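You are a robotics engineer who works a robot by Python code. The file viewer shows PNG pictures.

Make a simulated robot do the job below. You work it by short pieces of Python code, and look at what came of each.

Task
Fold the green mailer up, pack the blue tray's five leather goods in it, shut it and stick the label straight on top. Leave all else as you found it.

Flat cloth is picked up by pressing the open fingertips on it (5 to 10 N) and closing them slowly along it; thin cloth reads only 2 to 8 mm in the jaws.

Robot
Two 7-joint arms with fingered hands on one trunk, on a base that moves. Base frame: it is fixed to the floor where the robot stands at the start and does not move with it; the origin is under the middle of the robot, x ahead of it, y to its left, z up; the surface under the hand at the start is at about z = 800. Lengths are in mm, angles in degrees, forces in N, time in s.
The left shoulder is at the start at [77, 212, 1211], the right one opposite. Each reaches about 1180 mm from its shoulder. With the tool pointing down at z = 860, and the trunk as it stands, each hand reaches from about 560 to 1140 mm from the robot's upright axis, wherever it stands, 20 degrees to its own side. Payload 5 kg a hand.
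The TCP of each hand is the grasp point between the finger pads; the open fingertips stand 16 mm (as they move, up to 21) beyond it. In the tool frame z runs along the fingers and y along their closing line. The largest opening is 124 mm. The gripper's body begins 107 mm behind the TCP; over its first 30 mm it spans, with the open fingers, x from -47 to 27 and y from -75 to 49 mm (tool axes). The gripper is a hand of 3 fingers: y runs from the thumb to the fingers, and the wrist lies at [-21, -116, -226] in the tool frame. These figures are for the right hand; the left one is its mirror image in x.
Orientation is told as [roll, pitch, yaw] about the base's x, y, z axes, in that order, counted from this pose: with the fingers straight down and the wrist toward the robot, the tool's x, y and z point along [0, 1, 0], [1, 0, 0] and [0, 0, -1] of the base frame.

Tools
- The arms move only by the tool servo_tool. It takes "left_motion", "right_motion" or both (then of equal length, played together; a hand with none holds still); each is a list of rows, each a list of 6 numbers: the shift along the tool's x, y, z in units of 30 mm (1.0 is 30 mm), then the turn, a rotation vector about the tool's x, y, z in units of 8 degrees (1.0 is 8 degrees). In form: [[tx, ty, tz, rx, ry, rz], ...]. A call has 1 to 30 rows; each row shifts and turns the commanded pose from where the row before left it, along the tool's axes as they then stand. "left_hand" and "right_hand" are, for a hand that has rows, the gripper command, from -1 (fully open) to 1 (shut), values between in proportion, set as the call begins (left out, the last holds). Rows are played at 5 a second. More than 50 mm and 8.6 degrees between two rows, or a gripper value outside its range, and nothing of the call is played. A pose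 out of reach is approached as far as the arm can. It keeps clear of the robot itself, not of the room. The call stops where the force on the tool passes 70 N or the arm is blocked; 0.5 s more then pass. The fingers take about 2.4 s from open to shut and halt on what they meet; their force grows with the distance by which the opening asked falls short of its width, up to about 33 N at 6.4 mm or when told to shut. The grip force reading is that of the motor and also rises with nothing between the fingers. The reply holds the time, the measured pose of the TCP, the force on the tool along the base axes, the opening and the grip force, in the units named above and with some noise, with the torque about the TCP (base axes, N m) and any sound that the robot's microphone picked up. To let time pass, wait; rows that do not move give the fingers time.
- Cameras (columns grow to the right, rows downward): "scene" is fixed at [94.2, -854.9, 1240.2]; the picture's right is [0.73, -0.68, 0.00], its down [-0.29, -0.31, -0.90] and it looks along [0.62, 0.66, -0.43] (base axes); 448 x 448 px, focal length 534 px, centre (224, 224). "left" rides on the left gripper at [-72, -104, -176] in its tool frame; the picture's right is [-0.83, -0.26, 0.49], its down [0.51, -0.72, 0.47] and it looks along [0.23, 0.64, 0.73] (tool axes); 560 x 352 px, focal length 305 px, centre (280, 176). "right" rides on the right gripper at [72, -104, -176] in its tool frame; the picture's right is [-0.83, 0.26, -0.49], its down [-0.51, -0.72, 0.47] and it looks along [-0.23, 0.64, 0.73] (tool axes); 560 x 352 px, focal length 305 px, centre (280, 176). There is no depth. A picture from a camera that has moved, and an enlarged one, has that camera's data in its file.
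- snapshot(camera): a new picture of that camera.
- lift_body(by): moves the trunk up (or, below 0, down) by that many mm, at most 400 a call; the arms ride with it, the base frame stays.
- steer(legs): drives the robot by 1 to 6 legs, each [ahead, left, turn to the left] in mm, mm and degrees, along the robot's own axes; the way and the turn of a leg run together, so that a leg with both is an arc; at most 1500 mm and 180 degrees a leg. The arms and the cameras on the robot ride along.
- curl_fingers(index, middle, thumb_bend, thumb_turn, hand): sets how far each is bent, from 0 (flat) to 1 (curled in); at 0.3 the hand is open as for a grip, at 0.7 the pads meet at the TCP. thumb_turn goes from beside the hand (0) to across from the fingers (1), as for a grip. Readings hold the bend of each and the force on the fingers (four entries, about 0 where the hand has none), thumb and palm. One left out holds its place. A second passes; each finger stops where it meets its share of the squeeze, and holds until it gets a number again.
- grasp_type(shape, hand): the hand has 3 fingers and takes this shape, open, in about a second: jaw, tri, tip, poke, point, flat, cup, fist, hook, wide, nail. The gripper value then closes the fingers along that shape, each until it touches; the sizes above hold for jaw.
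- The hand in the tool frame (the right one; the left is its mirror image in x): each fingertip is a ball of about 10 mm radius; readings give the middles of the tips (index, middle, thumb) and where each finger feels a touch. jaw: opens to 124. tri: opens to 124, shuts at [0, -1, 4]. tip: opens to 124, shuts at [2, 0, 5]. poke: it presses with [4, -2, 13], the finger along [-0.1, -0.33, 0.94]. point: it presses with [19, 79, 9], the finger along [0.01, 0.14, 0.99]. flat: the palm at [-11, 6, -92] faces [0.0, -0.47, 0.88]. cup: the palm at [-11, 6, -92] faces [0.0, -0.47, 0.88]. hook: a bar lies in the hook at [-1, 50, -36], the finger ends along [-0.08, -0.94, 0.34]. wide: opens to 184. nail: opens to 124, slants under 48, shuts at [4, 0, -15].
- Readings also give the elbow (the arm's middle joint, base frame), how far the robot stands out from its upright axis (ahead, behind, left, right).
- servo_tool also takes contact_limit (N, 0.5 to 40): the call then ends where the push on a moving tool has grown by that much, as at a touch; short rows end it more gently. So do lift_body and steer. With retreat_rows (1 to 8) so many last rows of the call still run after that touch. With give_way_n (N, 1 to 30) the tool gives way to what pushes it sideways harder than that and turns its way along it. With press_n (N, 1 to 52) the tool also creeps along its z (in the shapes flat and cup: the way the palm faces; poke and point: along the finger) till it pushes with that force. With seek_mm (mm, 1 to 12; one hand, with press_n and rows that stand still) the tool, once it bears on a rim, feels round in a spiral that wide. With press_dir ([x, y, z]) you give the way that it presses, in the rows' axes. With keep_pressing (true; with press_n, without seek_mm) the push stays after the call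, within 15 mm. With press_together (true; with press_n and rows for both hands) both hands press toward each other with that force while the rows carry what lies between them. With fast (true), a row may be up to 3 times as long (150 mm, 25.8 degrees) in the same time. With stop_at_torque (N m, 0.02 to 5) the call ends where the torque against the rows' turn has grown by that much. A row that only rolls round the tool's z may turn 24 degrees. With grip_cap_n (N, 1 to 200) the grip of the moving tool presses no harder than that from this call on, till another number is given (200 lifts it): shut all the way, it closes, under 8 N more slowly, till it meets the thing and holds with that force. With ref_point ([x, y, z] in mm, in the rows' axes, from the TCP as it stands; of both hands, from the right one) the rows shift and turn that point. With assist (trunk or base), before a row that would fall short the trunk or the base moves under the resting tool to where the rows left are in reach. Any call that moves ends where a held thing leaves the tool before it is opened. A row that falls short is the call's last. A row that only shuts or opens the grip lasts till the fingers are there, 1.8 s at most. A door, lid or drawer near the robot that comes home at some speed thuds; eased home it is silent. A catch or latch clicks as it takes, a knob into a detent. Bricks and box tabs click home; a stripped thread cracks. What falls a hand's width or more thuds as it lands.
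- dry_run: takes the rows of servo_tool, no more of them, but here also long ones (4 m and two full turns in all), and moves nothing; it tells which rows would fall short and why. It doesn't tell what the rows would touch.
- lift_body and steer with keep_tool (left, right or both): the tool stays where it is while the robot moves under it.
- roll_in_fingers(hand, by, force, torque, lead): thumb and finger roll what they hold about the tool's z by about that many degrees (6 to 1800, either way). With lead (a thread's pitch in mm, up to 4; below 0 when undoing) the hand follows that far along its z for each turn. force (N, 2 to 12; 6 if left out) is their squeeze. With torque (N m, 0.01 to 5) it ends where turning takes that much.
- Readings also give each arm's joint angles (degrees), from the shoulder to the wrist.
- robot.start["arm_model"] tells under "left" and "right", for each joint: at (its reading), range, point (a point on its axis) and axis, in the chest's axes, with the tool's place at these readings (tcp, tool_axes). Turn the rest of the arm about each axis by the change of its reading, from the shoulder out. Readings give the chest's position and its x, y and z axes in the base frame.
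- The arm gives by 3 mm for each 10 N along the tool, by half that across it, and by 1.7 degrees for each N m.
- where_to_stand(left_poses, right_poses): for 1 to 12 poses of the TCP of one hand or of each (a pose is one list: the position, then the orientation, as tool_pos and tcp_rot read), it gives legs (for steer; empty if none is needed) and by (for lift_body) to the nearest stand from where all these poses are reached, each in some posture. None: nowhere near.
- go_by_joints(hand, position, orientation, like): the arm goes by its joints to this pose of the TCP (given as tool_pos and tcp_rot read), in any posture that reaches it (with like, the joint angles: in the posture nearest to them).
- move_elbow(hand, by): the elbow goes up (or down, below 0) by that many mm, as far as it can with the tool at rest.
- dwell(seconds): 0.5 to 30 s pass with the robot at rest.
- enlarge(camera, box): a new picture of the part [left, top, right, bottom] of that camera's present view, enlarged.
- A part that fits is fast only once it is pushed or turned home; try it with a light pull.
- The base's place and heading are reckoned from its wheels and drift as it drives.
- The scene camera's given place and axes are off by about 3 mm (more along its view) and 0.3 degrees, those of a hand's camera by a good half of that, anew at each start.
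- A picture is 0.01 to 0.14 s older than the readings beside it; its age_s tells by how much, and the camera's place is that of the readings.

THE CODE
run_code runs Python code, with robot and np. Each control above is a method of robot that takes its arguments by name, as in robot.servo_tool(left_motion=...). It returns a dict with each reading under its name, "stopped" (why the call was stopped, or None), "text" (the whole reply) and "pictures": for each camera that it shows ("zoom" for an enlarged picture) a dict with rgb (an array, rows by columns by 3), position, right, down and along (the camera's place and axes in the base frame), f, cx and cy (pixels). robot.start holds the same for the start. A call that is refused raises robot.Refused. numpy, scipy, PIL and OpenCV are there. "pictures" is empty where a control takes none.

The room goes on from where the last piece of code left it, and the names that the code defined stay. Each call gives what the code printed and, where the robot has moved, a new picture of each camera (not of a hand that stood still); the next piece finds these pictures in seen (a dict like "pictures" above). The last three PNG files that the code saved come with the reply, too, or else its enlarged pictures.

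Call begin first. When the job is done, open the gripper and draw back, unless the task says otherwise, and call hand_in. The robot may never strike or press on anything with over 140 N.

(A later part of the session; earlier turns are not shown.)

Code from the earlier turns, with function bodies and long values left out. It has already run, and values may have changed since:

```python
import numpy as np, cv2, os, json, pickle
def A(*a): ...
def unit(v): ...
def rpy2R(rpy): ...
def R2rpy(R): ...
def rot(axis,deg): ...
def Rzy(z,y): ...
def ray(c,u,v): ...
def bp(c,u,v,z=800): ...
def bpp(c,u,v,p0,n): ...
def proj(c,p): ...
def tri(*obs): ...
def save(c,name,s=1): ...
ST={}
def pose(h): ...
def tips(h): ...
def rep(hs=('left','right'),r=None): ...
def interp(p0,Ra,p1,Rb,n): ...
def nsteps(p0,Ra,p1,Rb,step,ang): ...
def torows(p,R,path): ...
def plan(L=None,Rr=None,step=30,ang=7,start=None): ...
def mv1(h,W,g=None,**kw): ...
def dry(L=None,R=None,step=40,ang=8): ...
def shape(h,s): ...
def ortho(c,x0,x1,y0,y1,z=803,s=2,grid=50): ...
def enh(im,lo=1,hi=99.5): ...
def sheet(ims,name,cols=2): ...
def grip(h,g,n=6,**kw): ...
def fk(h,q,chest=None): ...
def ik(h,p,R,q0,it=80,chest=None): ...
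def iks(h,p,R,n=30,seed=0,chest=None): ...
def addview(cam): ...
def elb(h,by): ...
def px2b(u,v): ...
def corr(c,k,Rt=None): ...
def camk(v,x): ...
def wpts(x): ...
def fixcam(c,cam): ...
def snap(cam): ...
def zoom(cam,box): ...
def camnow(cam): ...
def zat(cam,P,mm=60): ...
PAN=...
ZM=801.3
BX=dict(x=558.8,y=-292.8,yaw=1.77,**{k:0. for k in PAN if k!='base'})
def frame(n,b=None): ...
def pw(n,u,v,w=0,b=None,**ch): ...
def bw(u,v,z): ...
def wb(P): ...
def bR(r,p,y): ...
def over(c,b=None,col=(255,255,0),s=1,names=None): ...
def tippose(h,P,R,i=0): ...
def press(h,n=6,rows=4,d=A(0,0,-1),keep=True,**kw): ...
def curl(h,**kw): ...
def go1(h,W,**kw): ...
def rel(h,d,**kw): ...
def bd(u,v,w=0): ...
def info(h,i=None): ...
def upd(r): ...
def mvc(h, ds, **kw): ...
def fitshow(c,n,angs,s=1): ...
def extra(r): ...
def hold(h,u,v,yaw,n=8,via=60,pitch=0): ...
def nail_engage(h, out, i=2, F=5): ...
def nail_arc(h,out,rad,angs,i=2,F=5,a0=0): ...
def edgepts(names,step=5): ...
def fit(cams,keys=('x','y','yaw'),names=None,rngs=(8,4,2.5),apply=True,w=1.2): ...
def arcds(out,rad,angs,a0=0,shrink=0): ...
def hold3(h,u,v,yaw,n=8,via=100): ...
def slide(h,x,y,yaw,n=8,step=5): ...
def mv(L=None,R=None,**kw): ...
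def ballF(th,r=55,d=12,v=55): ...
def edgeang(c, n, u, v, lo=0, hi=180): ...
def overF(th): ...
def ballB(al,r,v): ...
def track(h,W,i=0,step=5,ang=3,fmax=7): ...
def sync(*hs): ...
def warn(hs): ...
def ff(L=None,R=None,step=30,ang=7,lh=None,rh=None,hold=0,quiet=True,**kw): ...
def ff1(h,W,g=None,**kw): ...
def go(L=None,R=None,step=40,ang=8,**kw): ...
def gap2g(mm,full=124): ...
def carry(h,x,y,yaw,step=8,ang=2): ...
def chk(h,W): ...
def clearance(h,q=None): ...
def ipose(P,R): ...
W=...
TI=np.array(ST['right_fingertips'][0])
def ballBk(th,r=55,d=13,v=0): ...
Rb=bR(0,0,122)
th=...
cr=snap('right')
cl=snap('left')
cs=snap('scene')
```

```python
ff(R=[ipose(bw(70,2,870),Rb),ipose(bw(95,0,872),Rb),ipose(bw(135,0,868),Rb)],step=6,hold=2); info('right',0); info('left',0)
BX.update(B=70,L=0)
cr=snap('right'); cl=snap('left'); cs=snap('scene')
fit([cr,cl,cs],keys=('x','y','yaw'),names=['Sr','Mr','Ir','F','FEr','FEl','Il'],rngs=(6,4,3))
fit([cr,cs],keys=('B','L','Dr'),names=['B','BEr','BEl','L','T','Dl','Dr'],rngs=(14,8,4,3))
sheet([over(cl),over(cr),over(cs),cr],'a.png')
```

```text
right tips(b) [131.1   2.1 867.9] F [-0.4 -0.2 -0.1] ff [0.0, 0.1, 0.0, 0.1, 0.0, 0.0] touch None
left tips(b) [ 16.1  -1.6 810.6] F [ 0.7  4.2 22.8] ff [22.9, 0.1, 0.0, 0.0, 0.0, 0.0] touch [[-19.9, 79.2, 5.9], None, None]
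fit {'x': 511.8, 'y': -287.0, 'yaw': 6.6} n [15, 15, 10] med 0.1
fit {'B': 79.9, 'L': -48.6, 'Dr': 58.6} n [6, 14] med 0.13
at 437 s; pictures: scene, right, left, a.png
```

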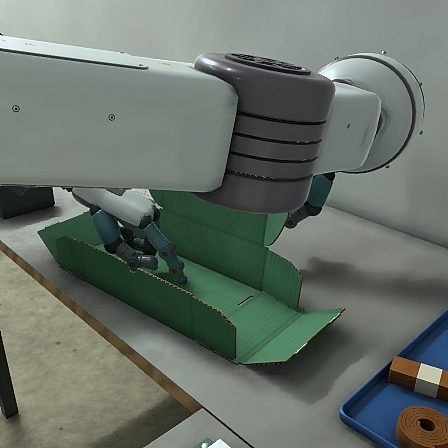

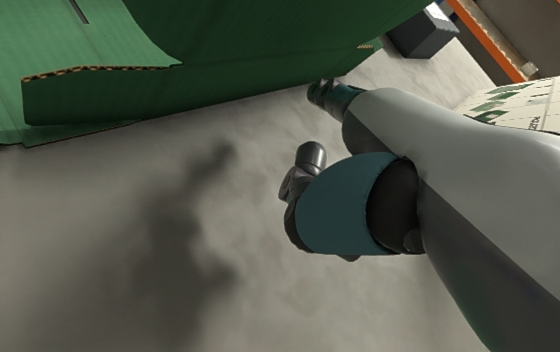

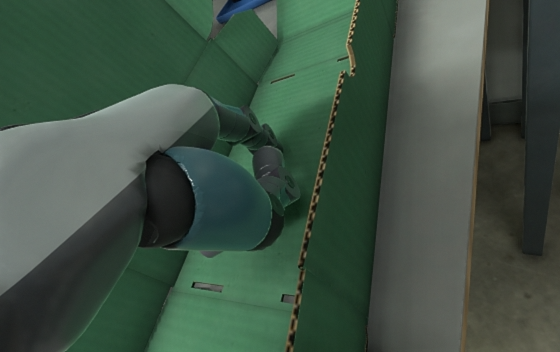

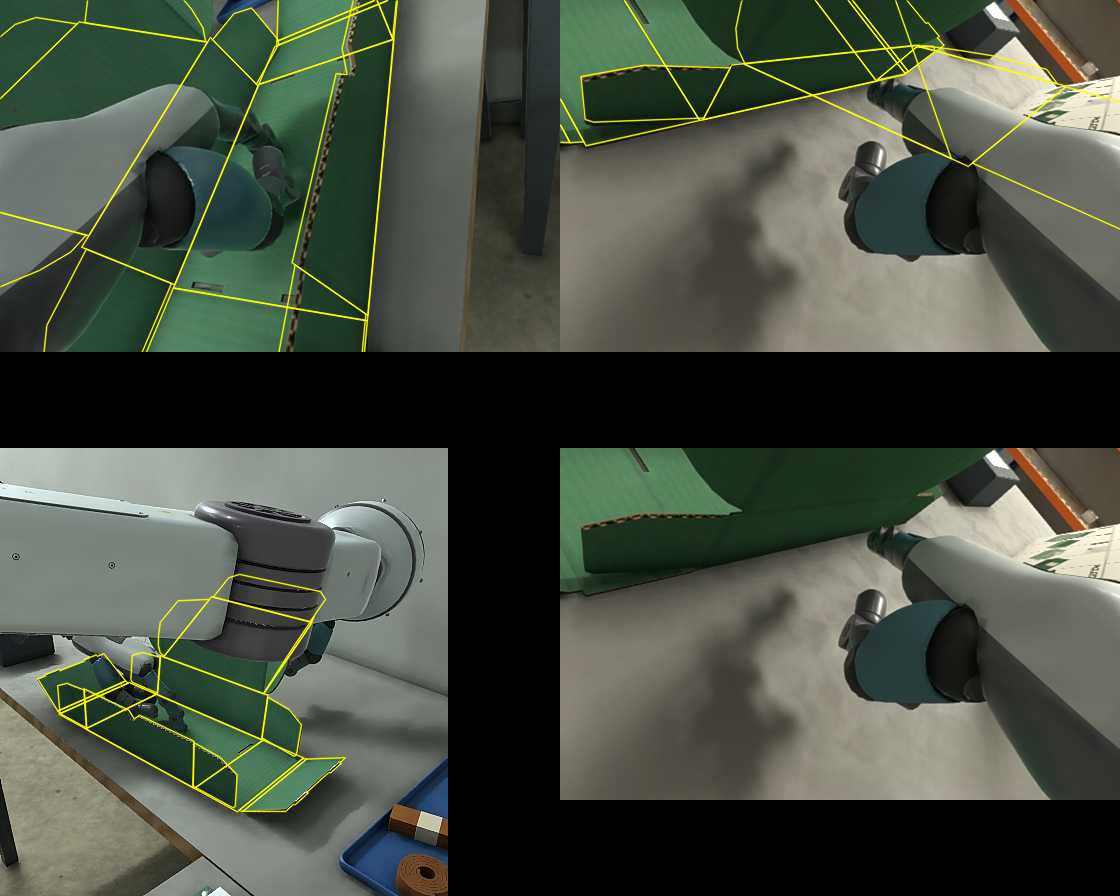

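```python
BX['L']=-10
go(R=[ipose(bw(160,-90,880),Rb),(A(690,-620,980),bR(0,-10,85))],step=30)
elb('right',200)
cr=snap('right'); cl=snap('left'); cs=snap('scene')
def multi(c,key,vals,names):
    im=dict(c)
    for a,col in zip(vals,[(255,255,0),(255,0,0),(0,255,255),(255,0,255)]):
        im['rgb']=over(im,dict(BX,**{key:a}),col=col,names=names)
    return im['rgb']
sheet([multi(cr,'L',[0,-10,-20],['L','T']),multi(cs,'L',[0,-10,-20],['L','T']),cr,cs],'a.png')
```

```text
right p [ 688.5 -619.1  980.4] rpy [ 0.1 -9.9 91.8] F [-0.3 -0.1 -0.4] gap 64.2 ff [0.0, 0.0, 0.0, 0.0, 0.0, 0.1]
elbow [287.1, -733.9, 1291.4] [132.3, 49.6, -128.5, 56.1, 161.5, -80.7, -103.7]
at 444 s; pictures: scene, right, a.png
```

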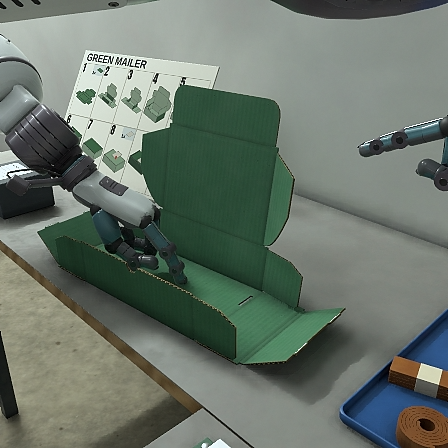

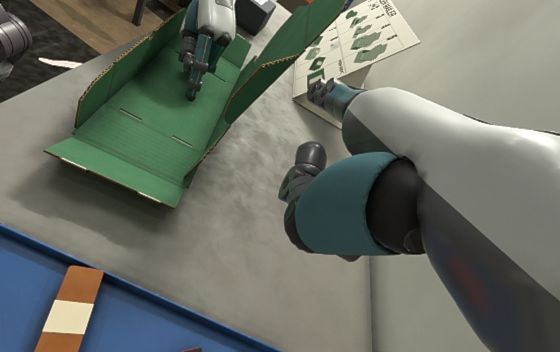

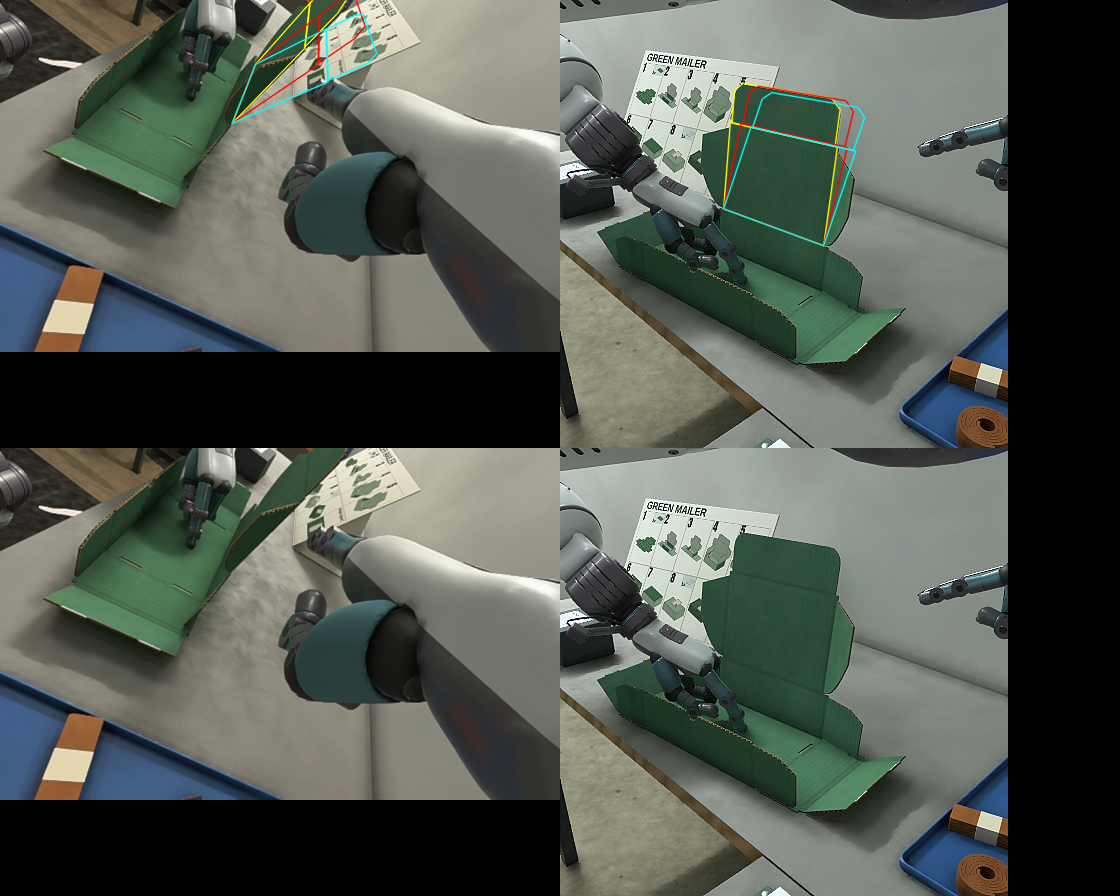

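```python
BX.update(L=0,Dr=40)
fit([cr,cs],keys=('x','y','yaw','B','L','Dr','BEr'),rngs=(8,5,3))
mvc('left',[A(0,0,8)]*3)
Rl=bR(0,-5,-72)
go(L=[tippose('left',bw(-8,0,822),Rl)],step=15)
ff(L=[tippose('left',bw(-8,0,806),Rl)],step=2,contact_limit=2); press('left',24,rows=10); info('left',0)
fit([snap('scene'),snap('right')],keys=('x','y','yaw'),rngs=(4,3))
TI=np.array(ST['right_fingertips'][0]); Rb=bR(0,0,122)
go(R=[ipose(bw(170,-120,900),bR(0,0,110)),ipose(bw(130,0,848),Rb)],step=30)
for th in(85,100,115,124):
    ff(R=[ipose(ballBk(th,48),Rb)],step=6,hold=1); info('right',0)
    if np.linalg.norm(ST['right_ft_force'])>14: break
info('left',0)
cr=snap('right'); cl=snap('left'); cs=snap('scene')
sheet([fitshow(cr,'B',[120,130,140]),fitshow(zat('right',bw(40,-130,850),70),'B',[120,130,140])],'a.png')
```

```text
fit {'x': 510.8, 'y': -291.1, 'yaw': 6.7, 'B': 79.0, 'L': 2.4, 'Dr': -119.7, 'BEr': 13.7} n [55, 114] med 0.23
left p [ 487.8 -217.7  813.6] rpy [ -0.2  -4.9 -65.1] F [ 0.6  0.9 -0.2] gap 0.0 ff [0.1, 0.0, 0.0, 0.1, 0.1, 0.0]
  >> stopped in row 8 (left hand): touch
left p [ 488.5 -217.5  795.7] rpy [ -0.4  -8.5 -65.3] F [-2.5  6.  24.9] gap 0.0 ff [24.3, 0.1, 0.0, 0.0, 0.0, 0.0]
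left tips(b) [ -7.6  -5.2 807.6] F [-2.5  6.  24.9] ff [24.3, 0.1, 0.0, 0.0, 0.0, 0.0] touch [[-19.3, 79.4, 6.0], None, None]
fit {'x': 509.3, 'y': -291.0, 'yaw': 6.8} n [118, 51] med 0.21
right p [ 730.9 -359.6  815.7] rpy [ -0.1   0.  128.6] F [ 0.4 -0.5 -0.5] gap 64.2 ff [0.0, 0.1, 0.0, 0.0, 0.0, 0.0]
right tips(b) [ 94.9   0.1 851.4] F [ 0.7  0.2 -0.7] ff [1.0, 0.0, 0.0, 0.1, 0.0, 0.1] touch [[28.3, 132.1, -33.5], None, None]
right tips(b) [ 83.9  -0.1 851.8] F [ 1.5  0.3 -0.7] ff [1.8, 0.0, 0.0, 0.0, 0.0, 0.0] touch [[27.2, 131.5, -32.5], None, None]
right tips(b) [ 73.1  -0.1 851.7] F [ 4.7 -0.9  1.2] ff [5.4, 0.0, 0.1, 0.1, 0.1, 0.0] touch [[24.3, 130.8, -31.4], None, None]
right tips(b) [ 66.6   0.4 850.3] F [ 7.8 -0.5  1.9] ff [8.0, 0.0, 0.0, 0.1, 0.1, 0.0] touch [[22.2, 131.1, -30.3], None, None]
left tips(b) [ -7.4  -3.2 810.7] F [-0.9  0.7 24.4] ff [25.5, 0.1, 0.1, 0.1, 0.1, 0.0] touch [[-20.7, 77.4, 5.8], None, None]
at 462 s; pictures: scene, right, left, a.png
```

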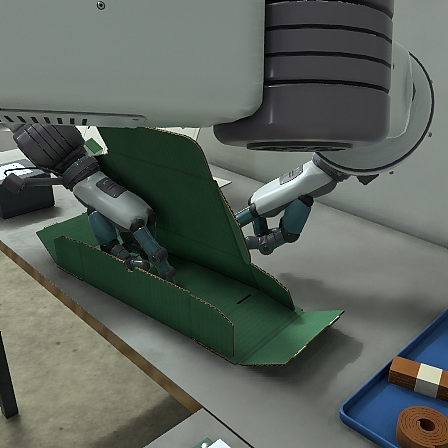

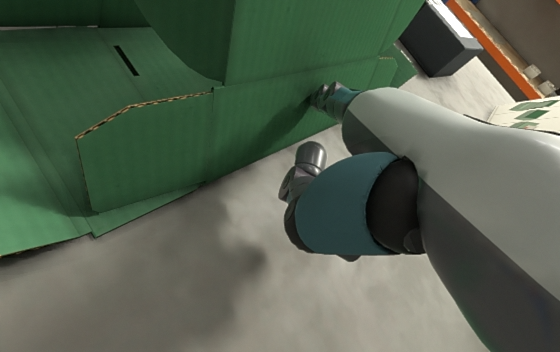

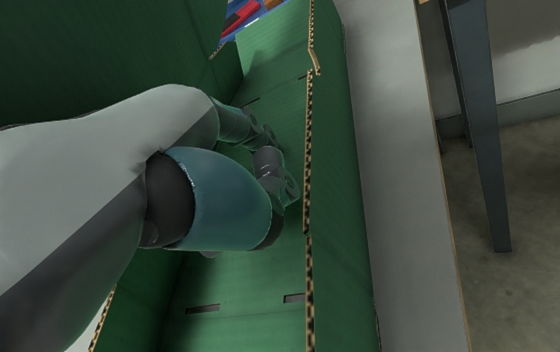

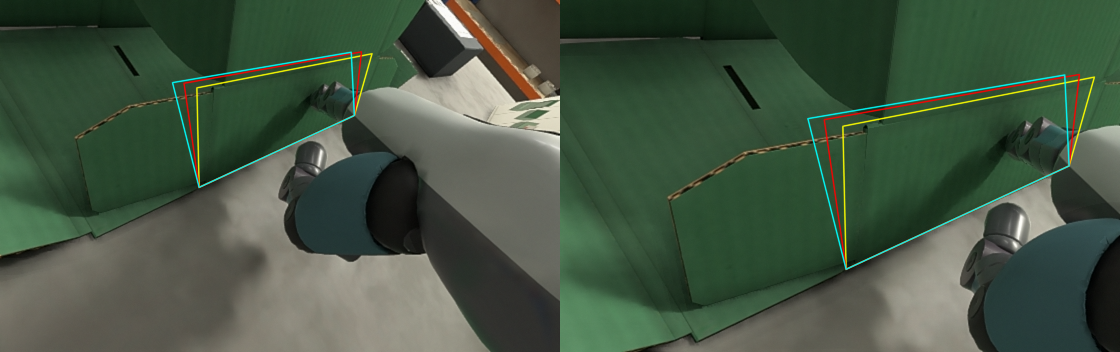

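```python
BX.update(B=112,L=0,Dr=35)
fit([cr,cs,cl],keys=('x','y','yaw'),names=['Sr','Mr','Ir','F','FEr','FEl','Il'],rngs=(6,4,3))
z=zoom('scene',[60,100,340,380])
sheet([multi(z,'B',[105,112,120],['B','BEr','L','T']),z,zoom('scene',[200,220,320,340]),zoom('scene',[100,160,220,280])],'a.png')
```

```text
fit {'x': 509.4, 'y': -288.4, 'yaw': 6.8} n [21, 20, 19] med 0.3
at 462 s; pictures: a.png
```

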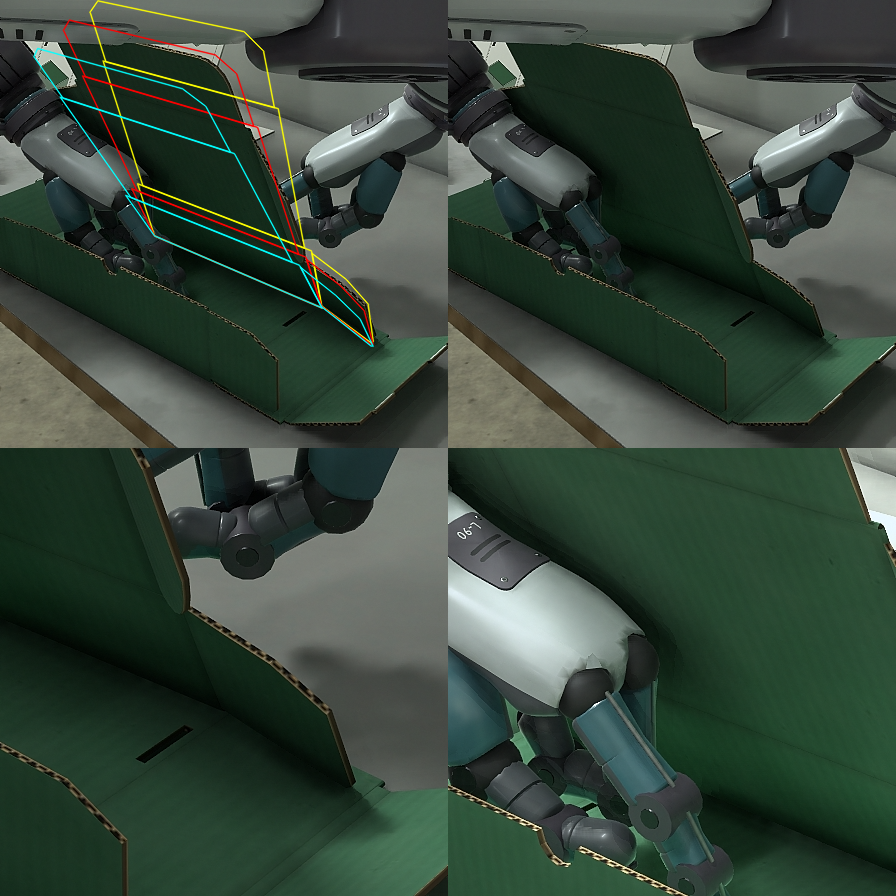

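```python
for th in(130,135,139):
    ff(R=[ipose(ballBk(th,50),Rb)],step=4,hold=1); info('right',0)
    if np.linalg.norm(ST['right_ft_force'])>16: break
info('left',0)
z=zoom('scene',[100,140,340,380]); i1=multi(z,'B',[118,125,132],['B','BEr'])
ff(R=[ipose(ballBk(t,50),Rb) for t in(120,100,80,60)],step=8,hold=2); info('right',0)
z2=zoom('scene',[100,140,340,380]); i2=multi(z2,'B',[85,90,95],['B','BEr'])
sheet([i1,z,i2,z2],'a.png')
```

```text
right tips(b) [ 63.7   0.  851.3] F [11.4 -2.3  2.7] ff [10.5, 0.1, 0.0, 0.0, 0.1, 0.0] touch [[20.5, 130.0, -29.6], None, None]
right tips(b) [ 61.1   2.  851.1] F [10.2 -2.4  4.1] ff [10.7, 0.1, 0.1, 0.0, 0.1, 0.0] touch [[20.8, 130.6, -32.2], None, None]
right tips(b) [ 58.4   1.5 849. ] F [12.9 -3.3  5.4] ff [12.8, 0.1, 0.0, 0.0, 0.1, 0.0] touch [[19.6, 130.9, -31.0], None, None]
left tips(b) [ -7.4  -6.5 810.7] F [-4.8  3.3 23.7] ff [27.0, 0.1, 0.0, 0.1, 0.1, 3.9] touch [[-19.6, 77.5, 7.1], None, None]
right tips(b) [111.7  -1.2 838.9] F [0.8 0.  0.2] ff [0.1, 0.0, 0.0, 0.1, 0.1, 0.0] touch None
at 467 s; pictures: scene, right, a.png
```

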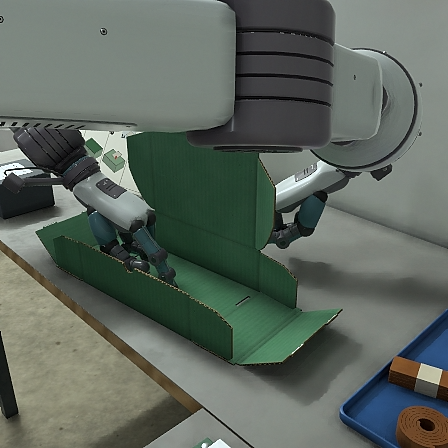

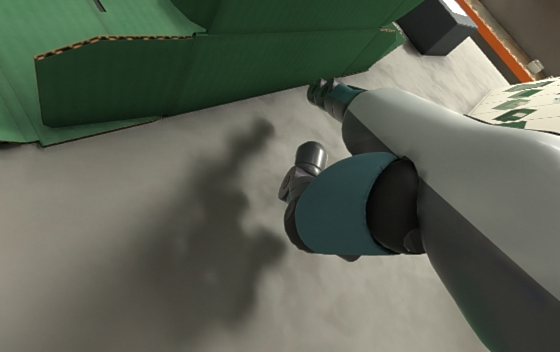

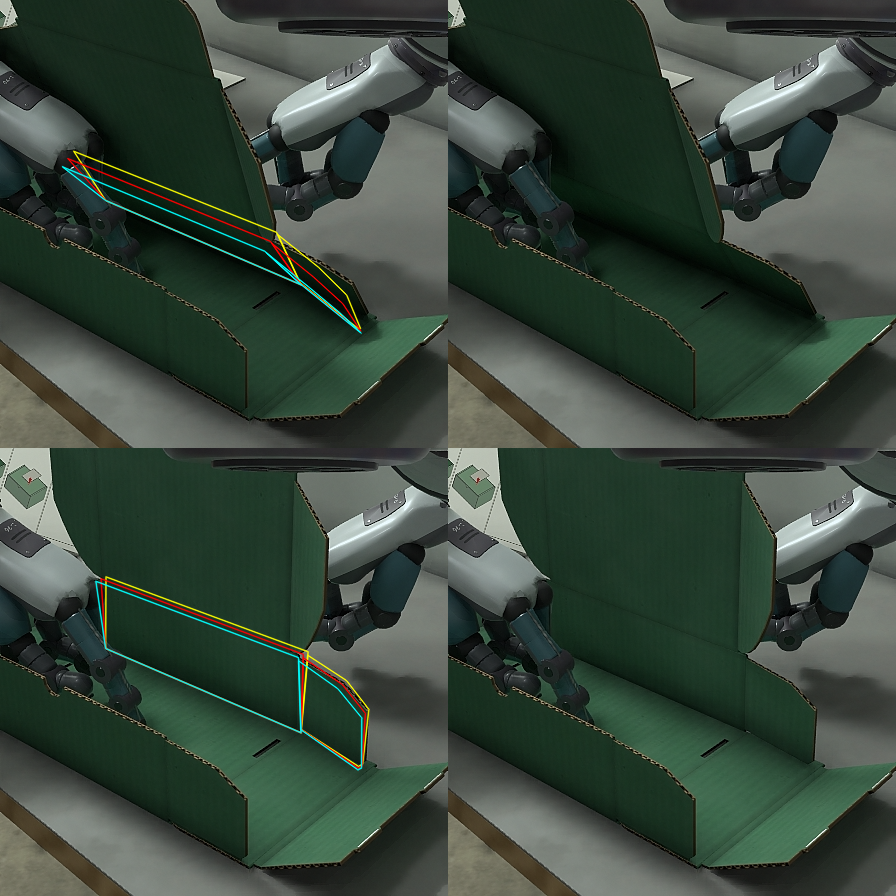

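```python
go(R=[ipose(bw(160,-90,880),Rb),(A(640,-620,960),bR(0,-10,80))],step=30)
elb('right',200)
BX.update(B=87,L=2,Dr=35,BEr=10)
cr=snap('right'); cl=snap('left'); cs=snap('scene'); z=zoom('scene',[100,80,360,380])
fit([cr,cs,z,cl],keys=('x','y','yaw'),names=['Sr','Mr','Ir','Il'],rngs=(6,4,3))
fit([cr,z],keys=('B','L','BEr','F'),names=['B','L','T','BEr','BEl','F','FEr'],rngs=(6,4,3))
sheet([over(z),over(cr),multi(zoom('scene',[215,220,325,330]),'B',[85,90],['B','BEr']),multi(zoom('scene',[150,265,260,375]),'F',[90,95],['F','FEr'])],'a.png')
```

```text
right p [ 641.3 -620.1  958.2] rpy [  0.1 -10.1  87.1] F [ 0.3 -0.8 -0.2] gap 63.7 ff [0.0, 0.0, 0.1, 0.1, 0.0, 0.0]
elbow [224.6, -787.8, 1257.4] [125.2, 60.6, -112.5, 69.4, 147.9, -74.1, -93.5]
fit {'x': 508.3, 'y': -289.9, 'yaw': 6.8} n [52, 15, 3, 22] med 0.17
fit {'B': 90.4, 'L': -3.8, 'BEr': 12.1, 'F': 93.5} n [5, 19] med 0.16
at 473 s; pictures: scene, right, a.png
```

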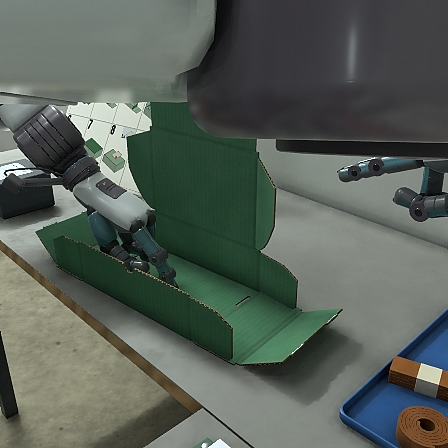

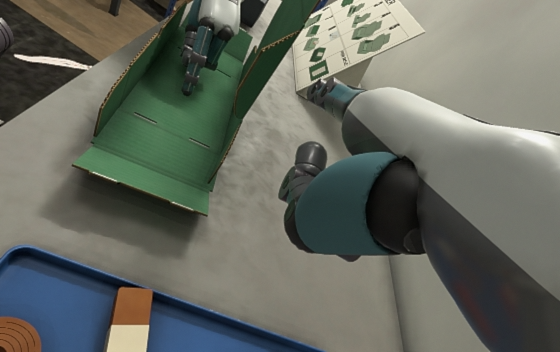

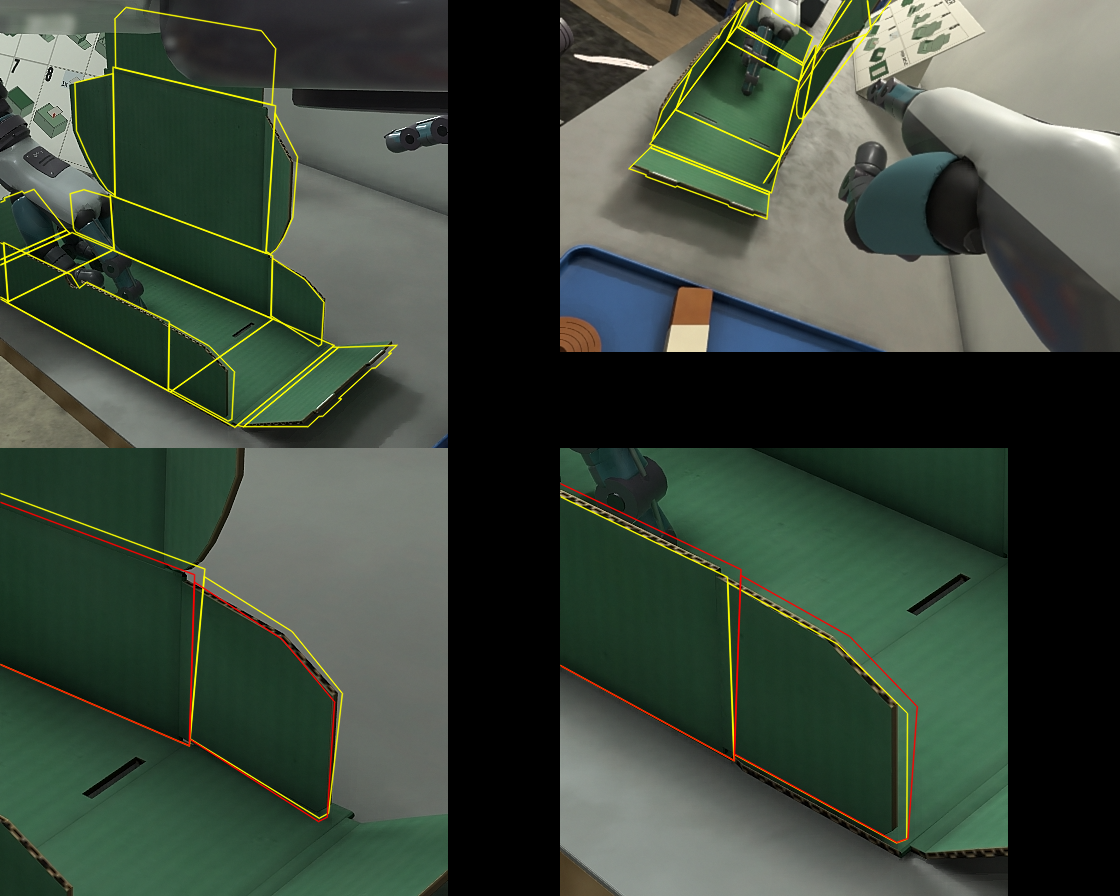

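```python
BX.update(B=89.5,L=-2,F=92,BEr=12)
def ballE(su,sv,ph,r=55,d=12,z=836):
    t=np.radians(ph)
    return bw(su*(76-r*np.sin(t)+d*np.cos(t)),sv*(114.5+r*np.cos(t)+d*np.sin(t)),z)
def earpath(su,sv,phs,y0,y1,**kw):
    return [ipose(ballE(su,sv,ph,**kw),bR(0,0,-sv*(y0+(y1-y0)*np.clip(ph,0,130)/130))) for ph in phs]
TI=np.array(ST['right_fingertips'][0]); print(TI)
W=earpath(-1,-1,[-15],68,95); W=[(W[0][0]+A(0,0,90),W[0][1])]+W
chk('right',W+earpath(-1,-1,[45,90,130],68,95))
go(R=W,step=30); info('right')
ff(R=earpath(-1,-1,range(0,91,10),68,95),step=10,ang=4); info('right',0)
ff(R=earpath(-1,-1,[100,110,120,127],68,95),step=8,ang=4,hold=2); info('right',0)
i1=fitshow(snap('right'),'FEr',[115,125,135])
ff(R=earpath(-1,-1,[110,90,70,55],68,95),step=12,ang=4,hold=2); info('right',0)
i2=fitshow(snap('right'),'FEr',[80,90,100])
sheet([i1,i2,snap('left'),snap('scene')],'a.png')
```

```text
[ 22.4 122.3 -33.2]
True [ 134   88 -121  114  118  -55  -64] elbow [   7 -862 1230] {}
True [ 127   84 -127  110  120  -44  -71] elbow [  41 -857 1227] {}
True [ 124   72 -125   98  131  -49  -84] elbow [ 134 -832 1236] {}
True [ 122   64 -122   93  134  -54  -90] elbow [ 199 -802 1236] {}
True [ 121   59 -122   92  134  -56  -93] elbow [ 234 -780 1236] {}
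right p [ 416.7 -590.9  803.8] rpy [-0.2 -0.2 74.8] F [-0.1  1.1  0.6] gap 63.7 ff [0.0, 0.0, 0.0, 0.0, 0.0, 0.0]
right tips(b) [[-101.8 -166.2  837.3]
 [-117.7 -301.9  873.9]
 [-124.8 -241.6  845.7]] F [-0.1  1.1  0.6] ff [0.0, 0.0, 0.0, 0.0, 0.0, 0.0] touch None
right tips(b) [ -20.2 -127.2  839. ] F [-0.2 -1.2 -0.7] ff [0.6, 0.0, 0.0, 0.0, 0.0, 0.0] touch [[18.1, 133.4, -33.8], None, None]
right tips(b) [-22.7 -92.7 838.3] F [ 0.5 -0.8  0. ] ff [0.8, 0.0, 0.1, 0.0, 0.0, 0.0] touch [[28.5, 131.2, -32.9], None, None]
right tips(b) [ -35.6 -156.8  839.1] F [ 0.7 -0.2  0.1] ff [0.1, 0.1, 0.0, 0.1, 0.0, 0.0] touch None
at 485 s; pictures: scene, right, a.png
```

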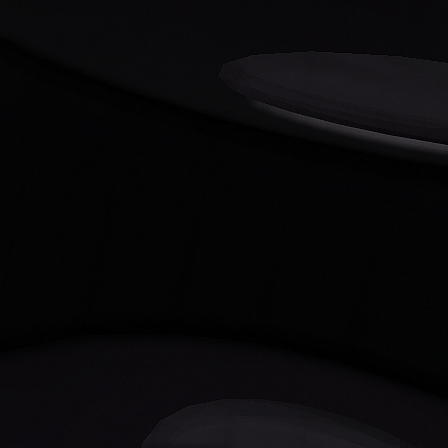

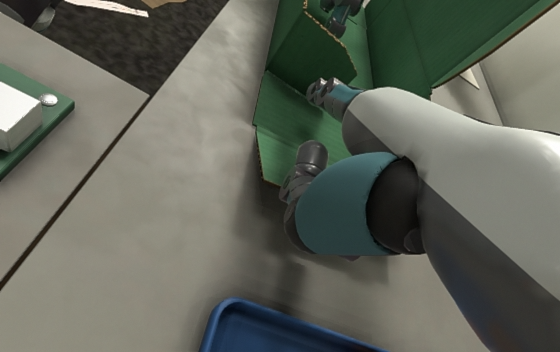

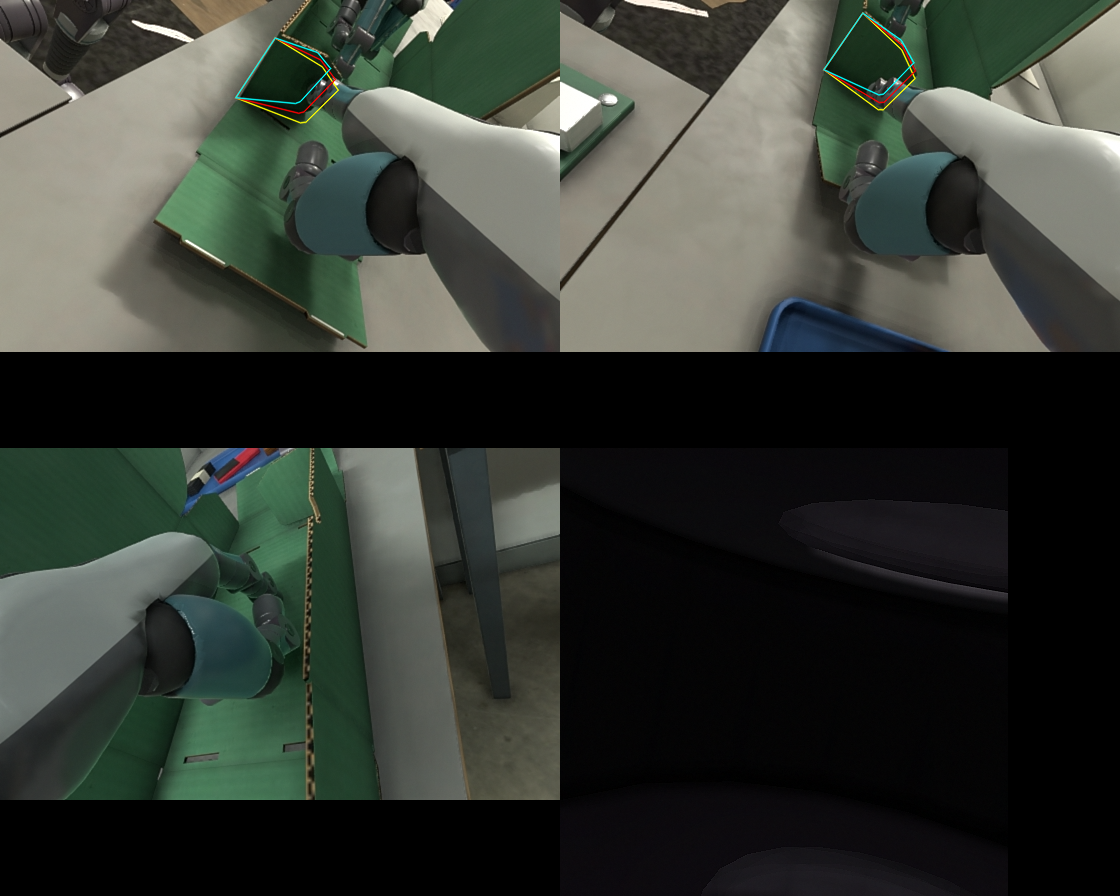

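```python
BX['FEr']=88
Rr=bR(0,0,108)
W=[ipose(bw(-36,-220,875),bR(0,0,85)),ipose(bw(110,-225,875),Rr),ipose(bw(110,-172,838),Rr)]+earpath(1,-1,[-5],108,85)
chk('right',W+earpath(1,-1,[45,90,130],108,85))
go(R=W,step=25); info('right')
ff(R=earpath(1,-1,range(0,91,10),108,85),step=10,ang=4); info('right',0)
ff(R=earpath(1,-1,[100,110,120,127],108,85),step=8,ang=4,hold=2); info('right',0)
i1=fitshow(snap('right'),'BEr',[115,125,135])
ff(R=earpath(1,-1,[110,90,70],108,85)+[ipose(bw(20,-200,870),bR(0,0,90))],step=12,ang=4)
BX['BEr']=88
go(R=[(bw(-30,-260,960),bR(0,20,80))],step=30)
cr=snap('right'); z=zat('right',bw(0,-114,850),70)
sheet([i1,over(cr),multi(dict(rgb=z['rgb'],**{k:z[k] for k in z if k!='rgb'}),'BEr',[80,90],['BEr']),multi(z,'FEr',[80,90],['FEr'])],'a.png')
```

```text
True [ 116   72 -108   88  130  -66  -91] elbow [ 141 -829 1216] {}
True [ 111   38 -105   38  135  -92 -120] elbow [ 357 -651 1179] {}
True [ 110   37 -106   44  135  -86 -116] elbow [ 356 -650 1166] {}
True [ 110   41 -106   50  135  -84 -114] elbow [ 342 -672 1172] {}
True [ 112   52 -107   69  133  -73 -104] elbow [ 279 -742 1188] {}
True [ 113   58 -109   83  131  -63  -92] elbow [ 238 -775 1198] {}
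True [ 114   60 -110   90  129  -55  -82] elbow [ 227 -783 1203] {}
right p [ 692.1 -547.7  801.7] rpy [ -0.1   0.3 115. ] F [-0.2 -0.2  0.2] gap 64.1 ff [0.1, 0.0, 0.0, 0.0, 0.0, 0.1]
right tips(b) [[  92.4 -168.4  834.7]
 [ 168.2 -280.8  872.6]
 [ 123.5 -240.   844.9]] F [-0.2 -0.2  0.2] ff [0.1, 0.0, 0.0, 0.0, 0.0, 0.1] touch None
right tips(b) [  22.5 -128.   832.4] F [ 0.7 -0.8  1. ] ff [0.7, 0.1, 0.1, 0.1, 0.0, 0.0] touch [[18.2, 132.7, -34.4], None, None]
right tips(b) [ 25.6 -94.5 835.4] F [ 0.4 -0.8 -1. ] ff [0.9, 0.1, 0.1, 0.0, 0.0, 0.0] touch [[17.9, 133.6, -33.9], None, None]
right p [ 510.9 -552.   959.8] rpy [ 0.  19.7 86.6] F [0.3 0.3 0. ] gap 64.3 ff [0.0, 0.0, 0.1, 0.0, 0.0, 0.0]
at 501 s; pictures: scene, right, left, a.png
```

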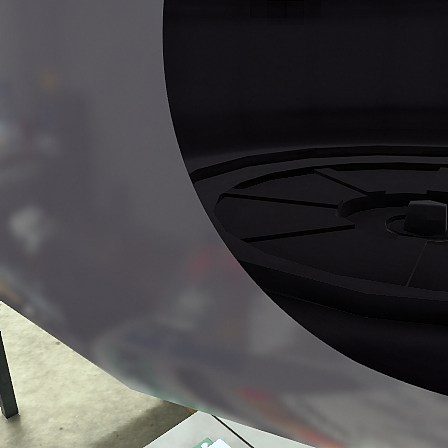

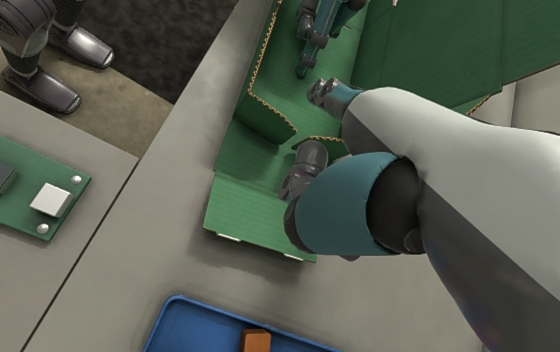

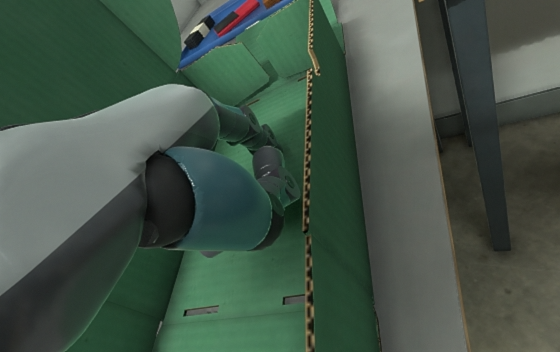

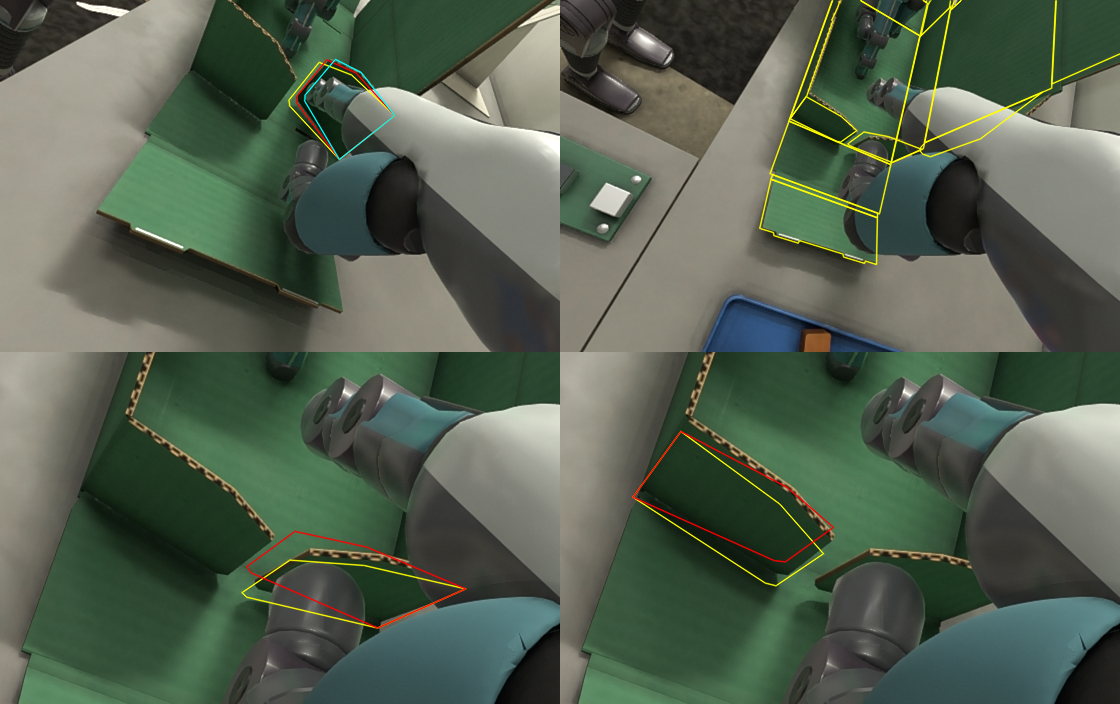

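```python
BX.update(FEr=84,BEr=84)
shape('right','jaw')
go(R=[(bw(-30,-260,1060),bR(0,5,40)),(bw(20,-200,1120),bR(0,0,0))],step=40,rh=gap2g(45))
elb('right',250)
cr=snap('right'); cs=snap('scene'); z=zat('right',pw('Dr',240,-140),80); zs=zat('scene',pw('Dr',240,-140),90)
sheet([multi(z,'Dr',[25,35,45],['Dr','L']),over(cr),multi(zs,'Dr',[25,35,45],['Dr','L']),over(cs)],'a.png')
```

```text
right p [ 553.  -485.8 1120.8] rpy [ 0.1 -0.1  7. ] F [-0.1  0.   0.1] gap 44.9 ff [0.0, 0.0, 0.1, 0.0, 0.0, 0.0]
elbow [113.2, -818.1, 1381.2] [167.9, 67.1, -134.5, 122.3, 79.8, -56.6, 49.0]
at 507 s; pictures: scene, right, left, a.png
```

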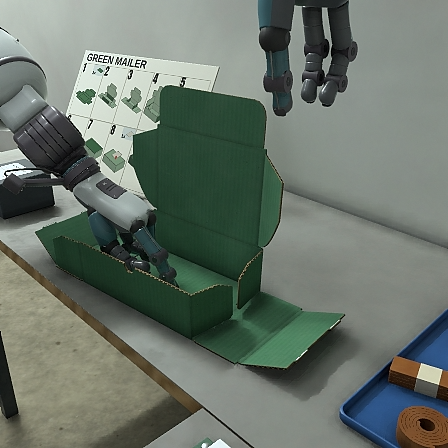

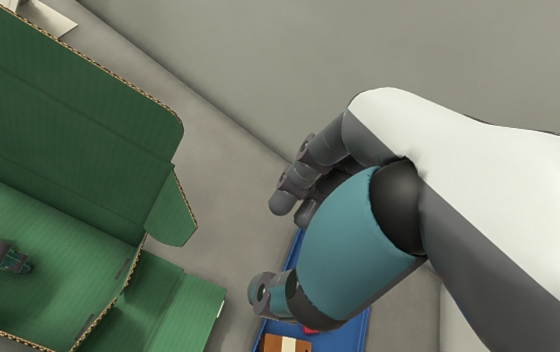

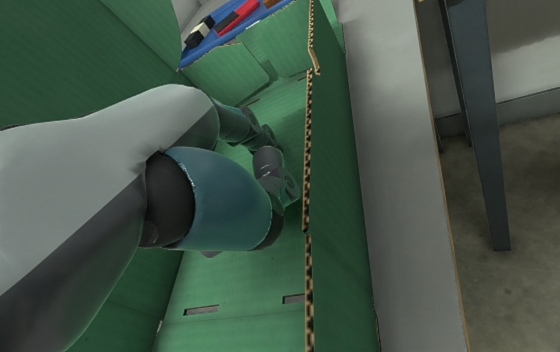

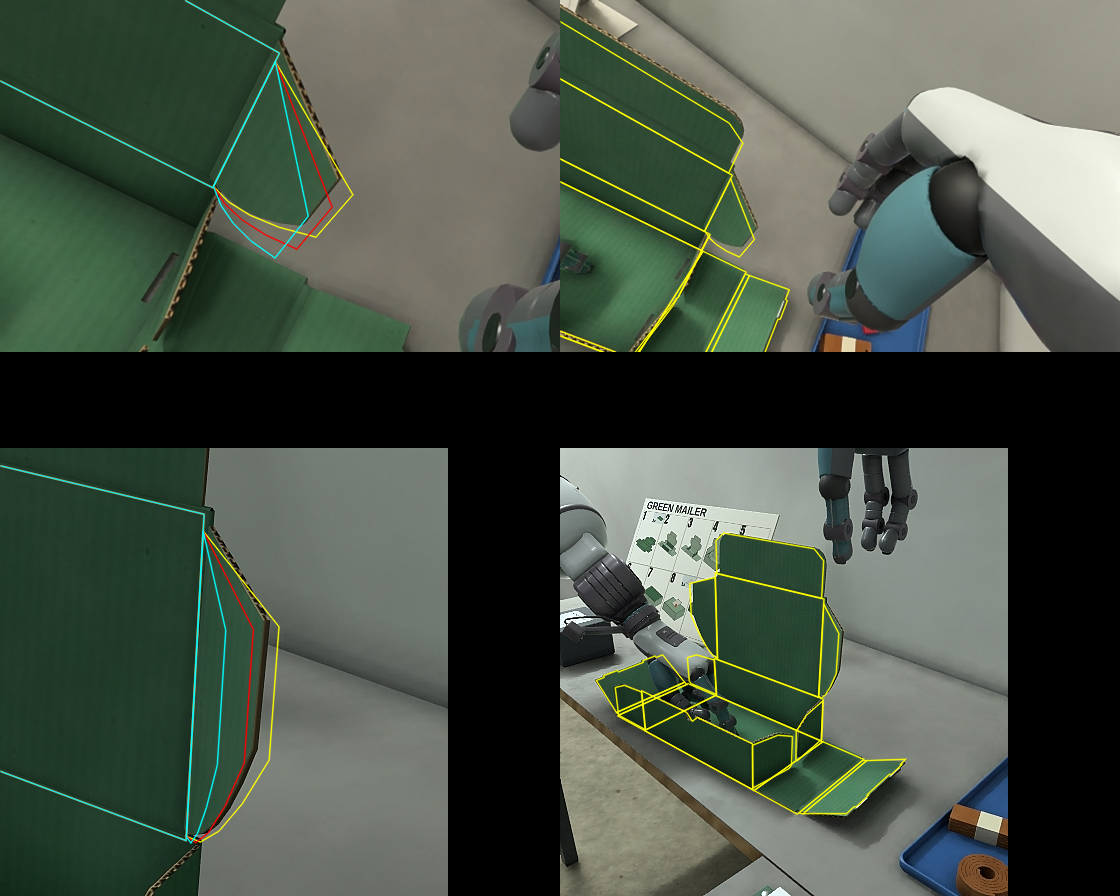

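```python
def frame(n,b=None):
    b=b or BX
    if n=='base': return rot([0,0,1],b['yaw']),A(b['x'],b['y'],b.get('z',ZM))
    par,h,o,_=PAN[n]; R,t=frame(par,b); h=A(*h,1.35); Q=rot(np.cross(A(*o,0),A(0,0,1)),b[n])
    return R@Q,t+R@(h-Q@h)
BX['Dr']=32
fit([cr,z,zs,cs],keys=('L','Dr'),names=['L','T','Dr','Dl'],rngs=(6,4,3))
def flappose(g,w=37,uf=244,dz=0):
    return (pw('Dr',uf,-106.5-w,0,Dr=g)+A(0,0,dz),bR(0,0,-g))
g0=BX['Dr']
W=[flappose(g0,dz=80),flappose(g0)]
chk('right',W+[flappose(0),flappose(-40)])
go(R=W[0],step=30); ff(R=W[1],step=12,hold=2); info('right')
i0=snap('right')
grip('right',1,n=9,grip_cap_n=25); info('right')
ff(R=[flappose(g) for g in np.arange(g0-8,-31,-8)],step=8,ang=4,hold=2); info('right'); print(ST['right_moment'])
i1=snap('right'); zs=zat('scene',pw('Dr',240,-140),110)
sheet([i0,multi(i1,'Dr',[-10,-20,-30],['Dr','L']),multi(zs,'Dr',[-10,-20,-30],['Dr','L']),i1],'a.png')
```

```text
fit {'L': -3.1, 'Dr': 33.5} n [6, 3, 23, 73] med 0.55
True [ 158   48 -134  121   68  -70  101] elbow [ 235 -723 1438] {}
True [ 151   47 -137  122   59  -67  108] elbow [ 264 -716 1405] {}
True [ 153   52 -141  117   60  -42   71] elbow [ 229 -750 1394] {}
True [ 147   53 -136  105  109  -29  -10] elbow [ 240 -753 1367] {}
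right p [ 585.9 -419.4 1051.2] rpy [ -0.1   0.  -26.6] F [-0.4  0.6  0. ] gap 45.0 ff [0.1, 0.1, 0.1, 0.0, 0.0, 0.1]
right tips(b) [[  95.1 -149.9  970.4]
 [  83.7 -170.1  971.1]
 [  36.5 -120.9  970.1]] F [ 0.3 -0.1 -1.3] ff [0.0, 0.0, 0.0, 0.1, 0.0, 0.1] touch None
  >> left_mean force: [0.1, 0.59, 24.14] | left_still pressing with: 24 | left_touch: [[-20.0, 79.2, 6.1], -, -] | right_mean force: [0.2, 0.92, -0.04] | right_touch: [[4.3, 0.4, 5.3], [-16.2, 2.6, 4.2], [-2.4, -2.2, 3.9]]
right tips(b) [[  72.2 -138.3  968. ]
 [  62.7 -156.8  969.2]
 [  54.3 -134.   969.7]] F [ 0.4  3.6 -0.3] ff [20.1, 5.7, 0.0, 0.0, 26.6, 0.1] touch [[4.3, 0.4, 5.3], [-16.2, 2.6, 4.2], [-2.4, -2.2, 3.9]]
right tips(b) [[ 106.6 -128.7  964.7]
 [ 117.7 -147.3  967.4]
 [  96.3 -142.9  968.9]] F [ 1.5 -2.5  4.9] ff [20.0, 5.4, 0.0, 0.1, 25.7, 0.1] touch [[7.1, 1.0, 5.5], [-15.3, 1.2, 3.2], [-0.6, -0.8, 2.8]]
[0.07, -0.02, -0.05]
at 521 s; pictures: scene, right, left, a.png
```

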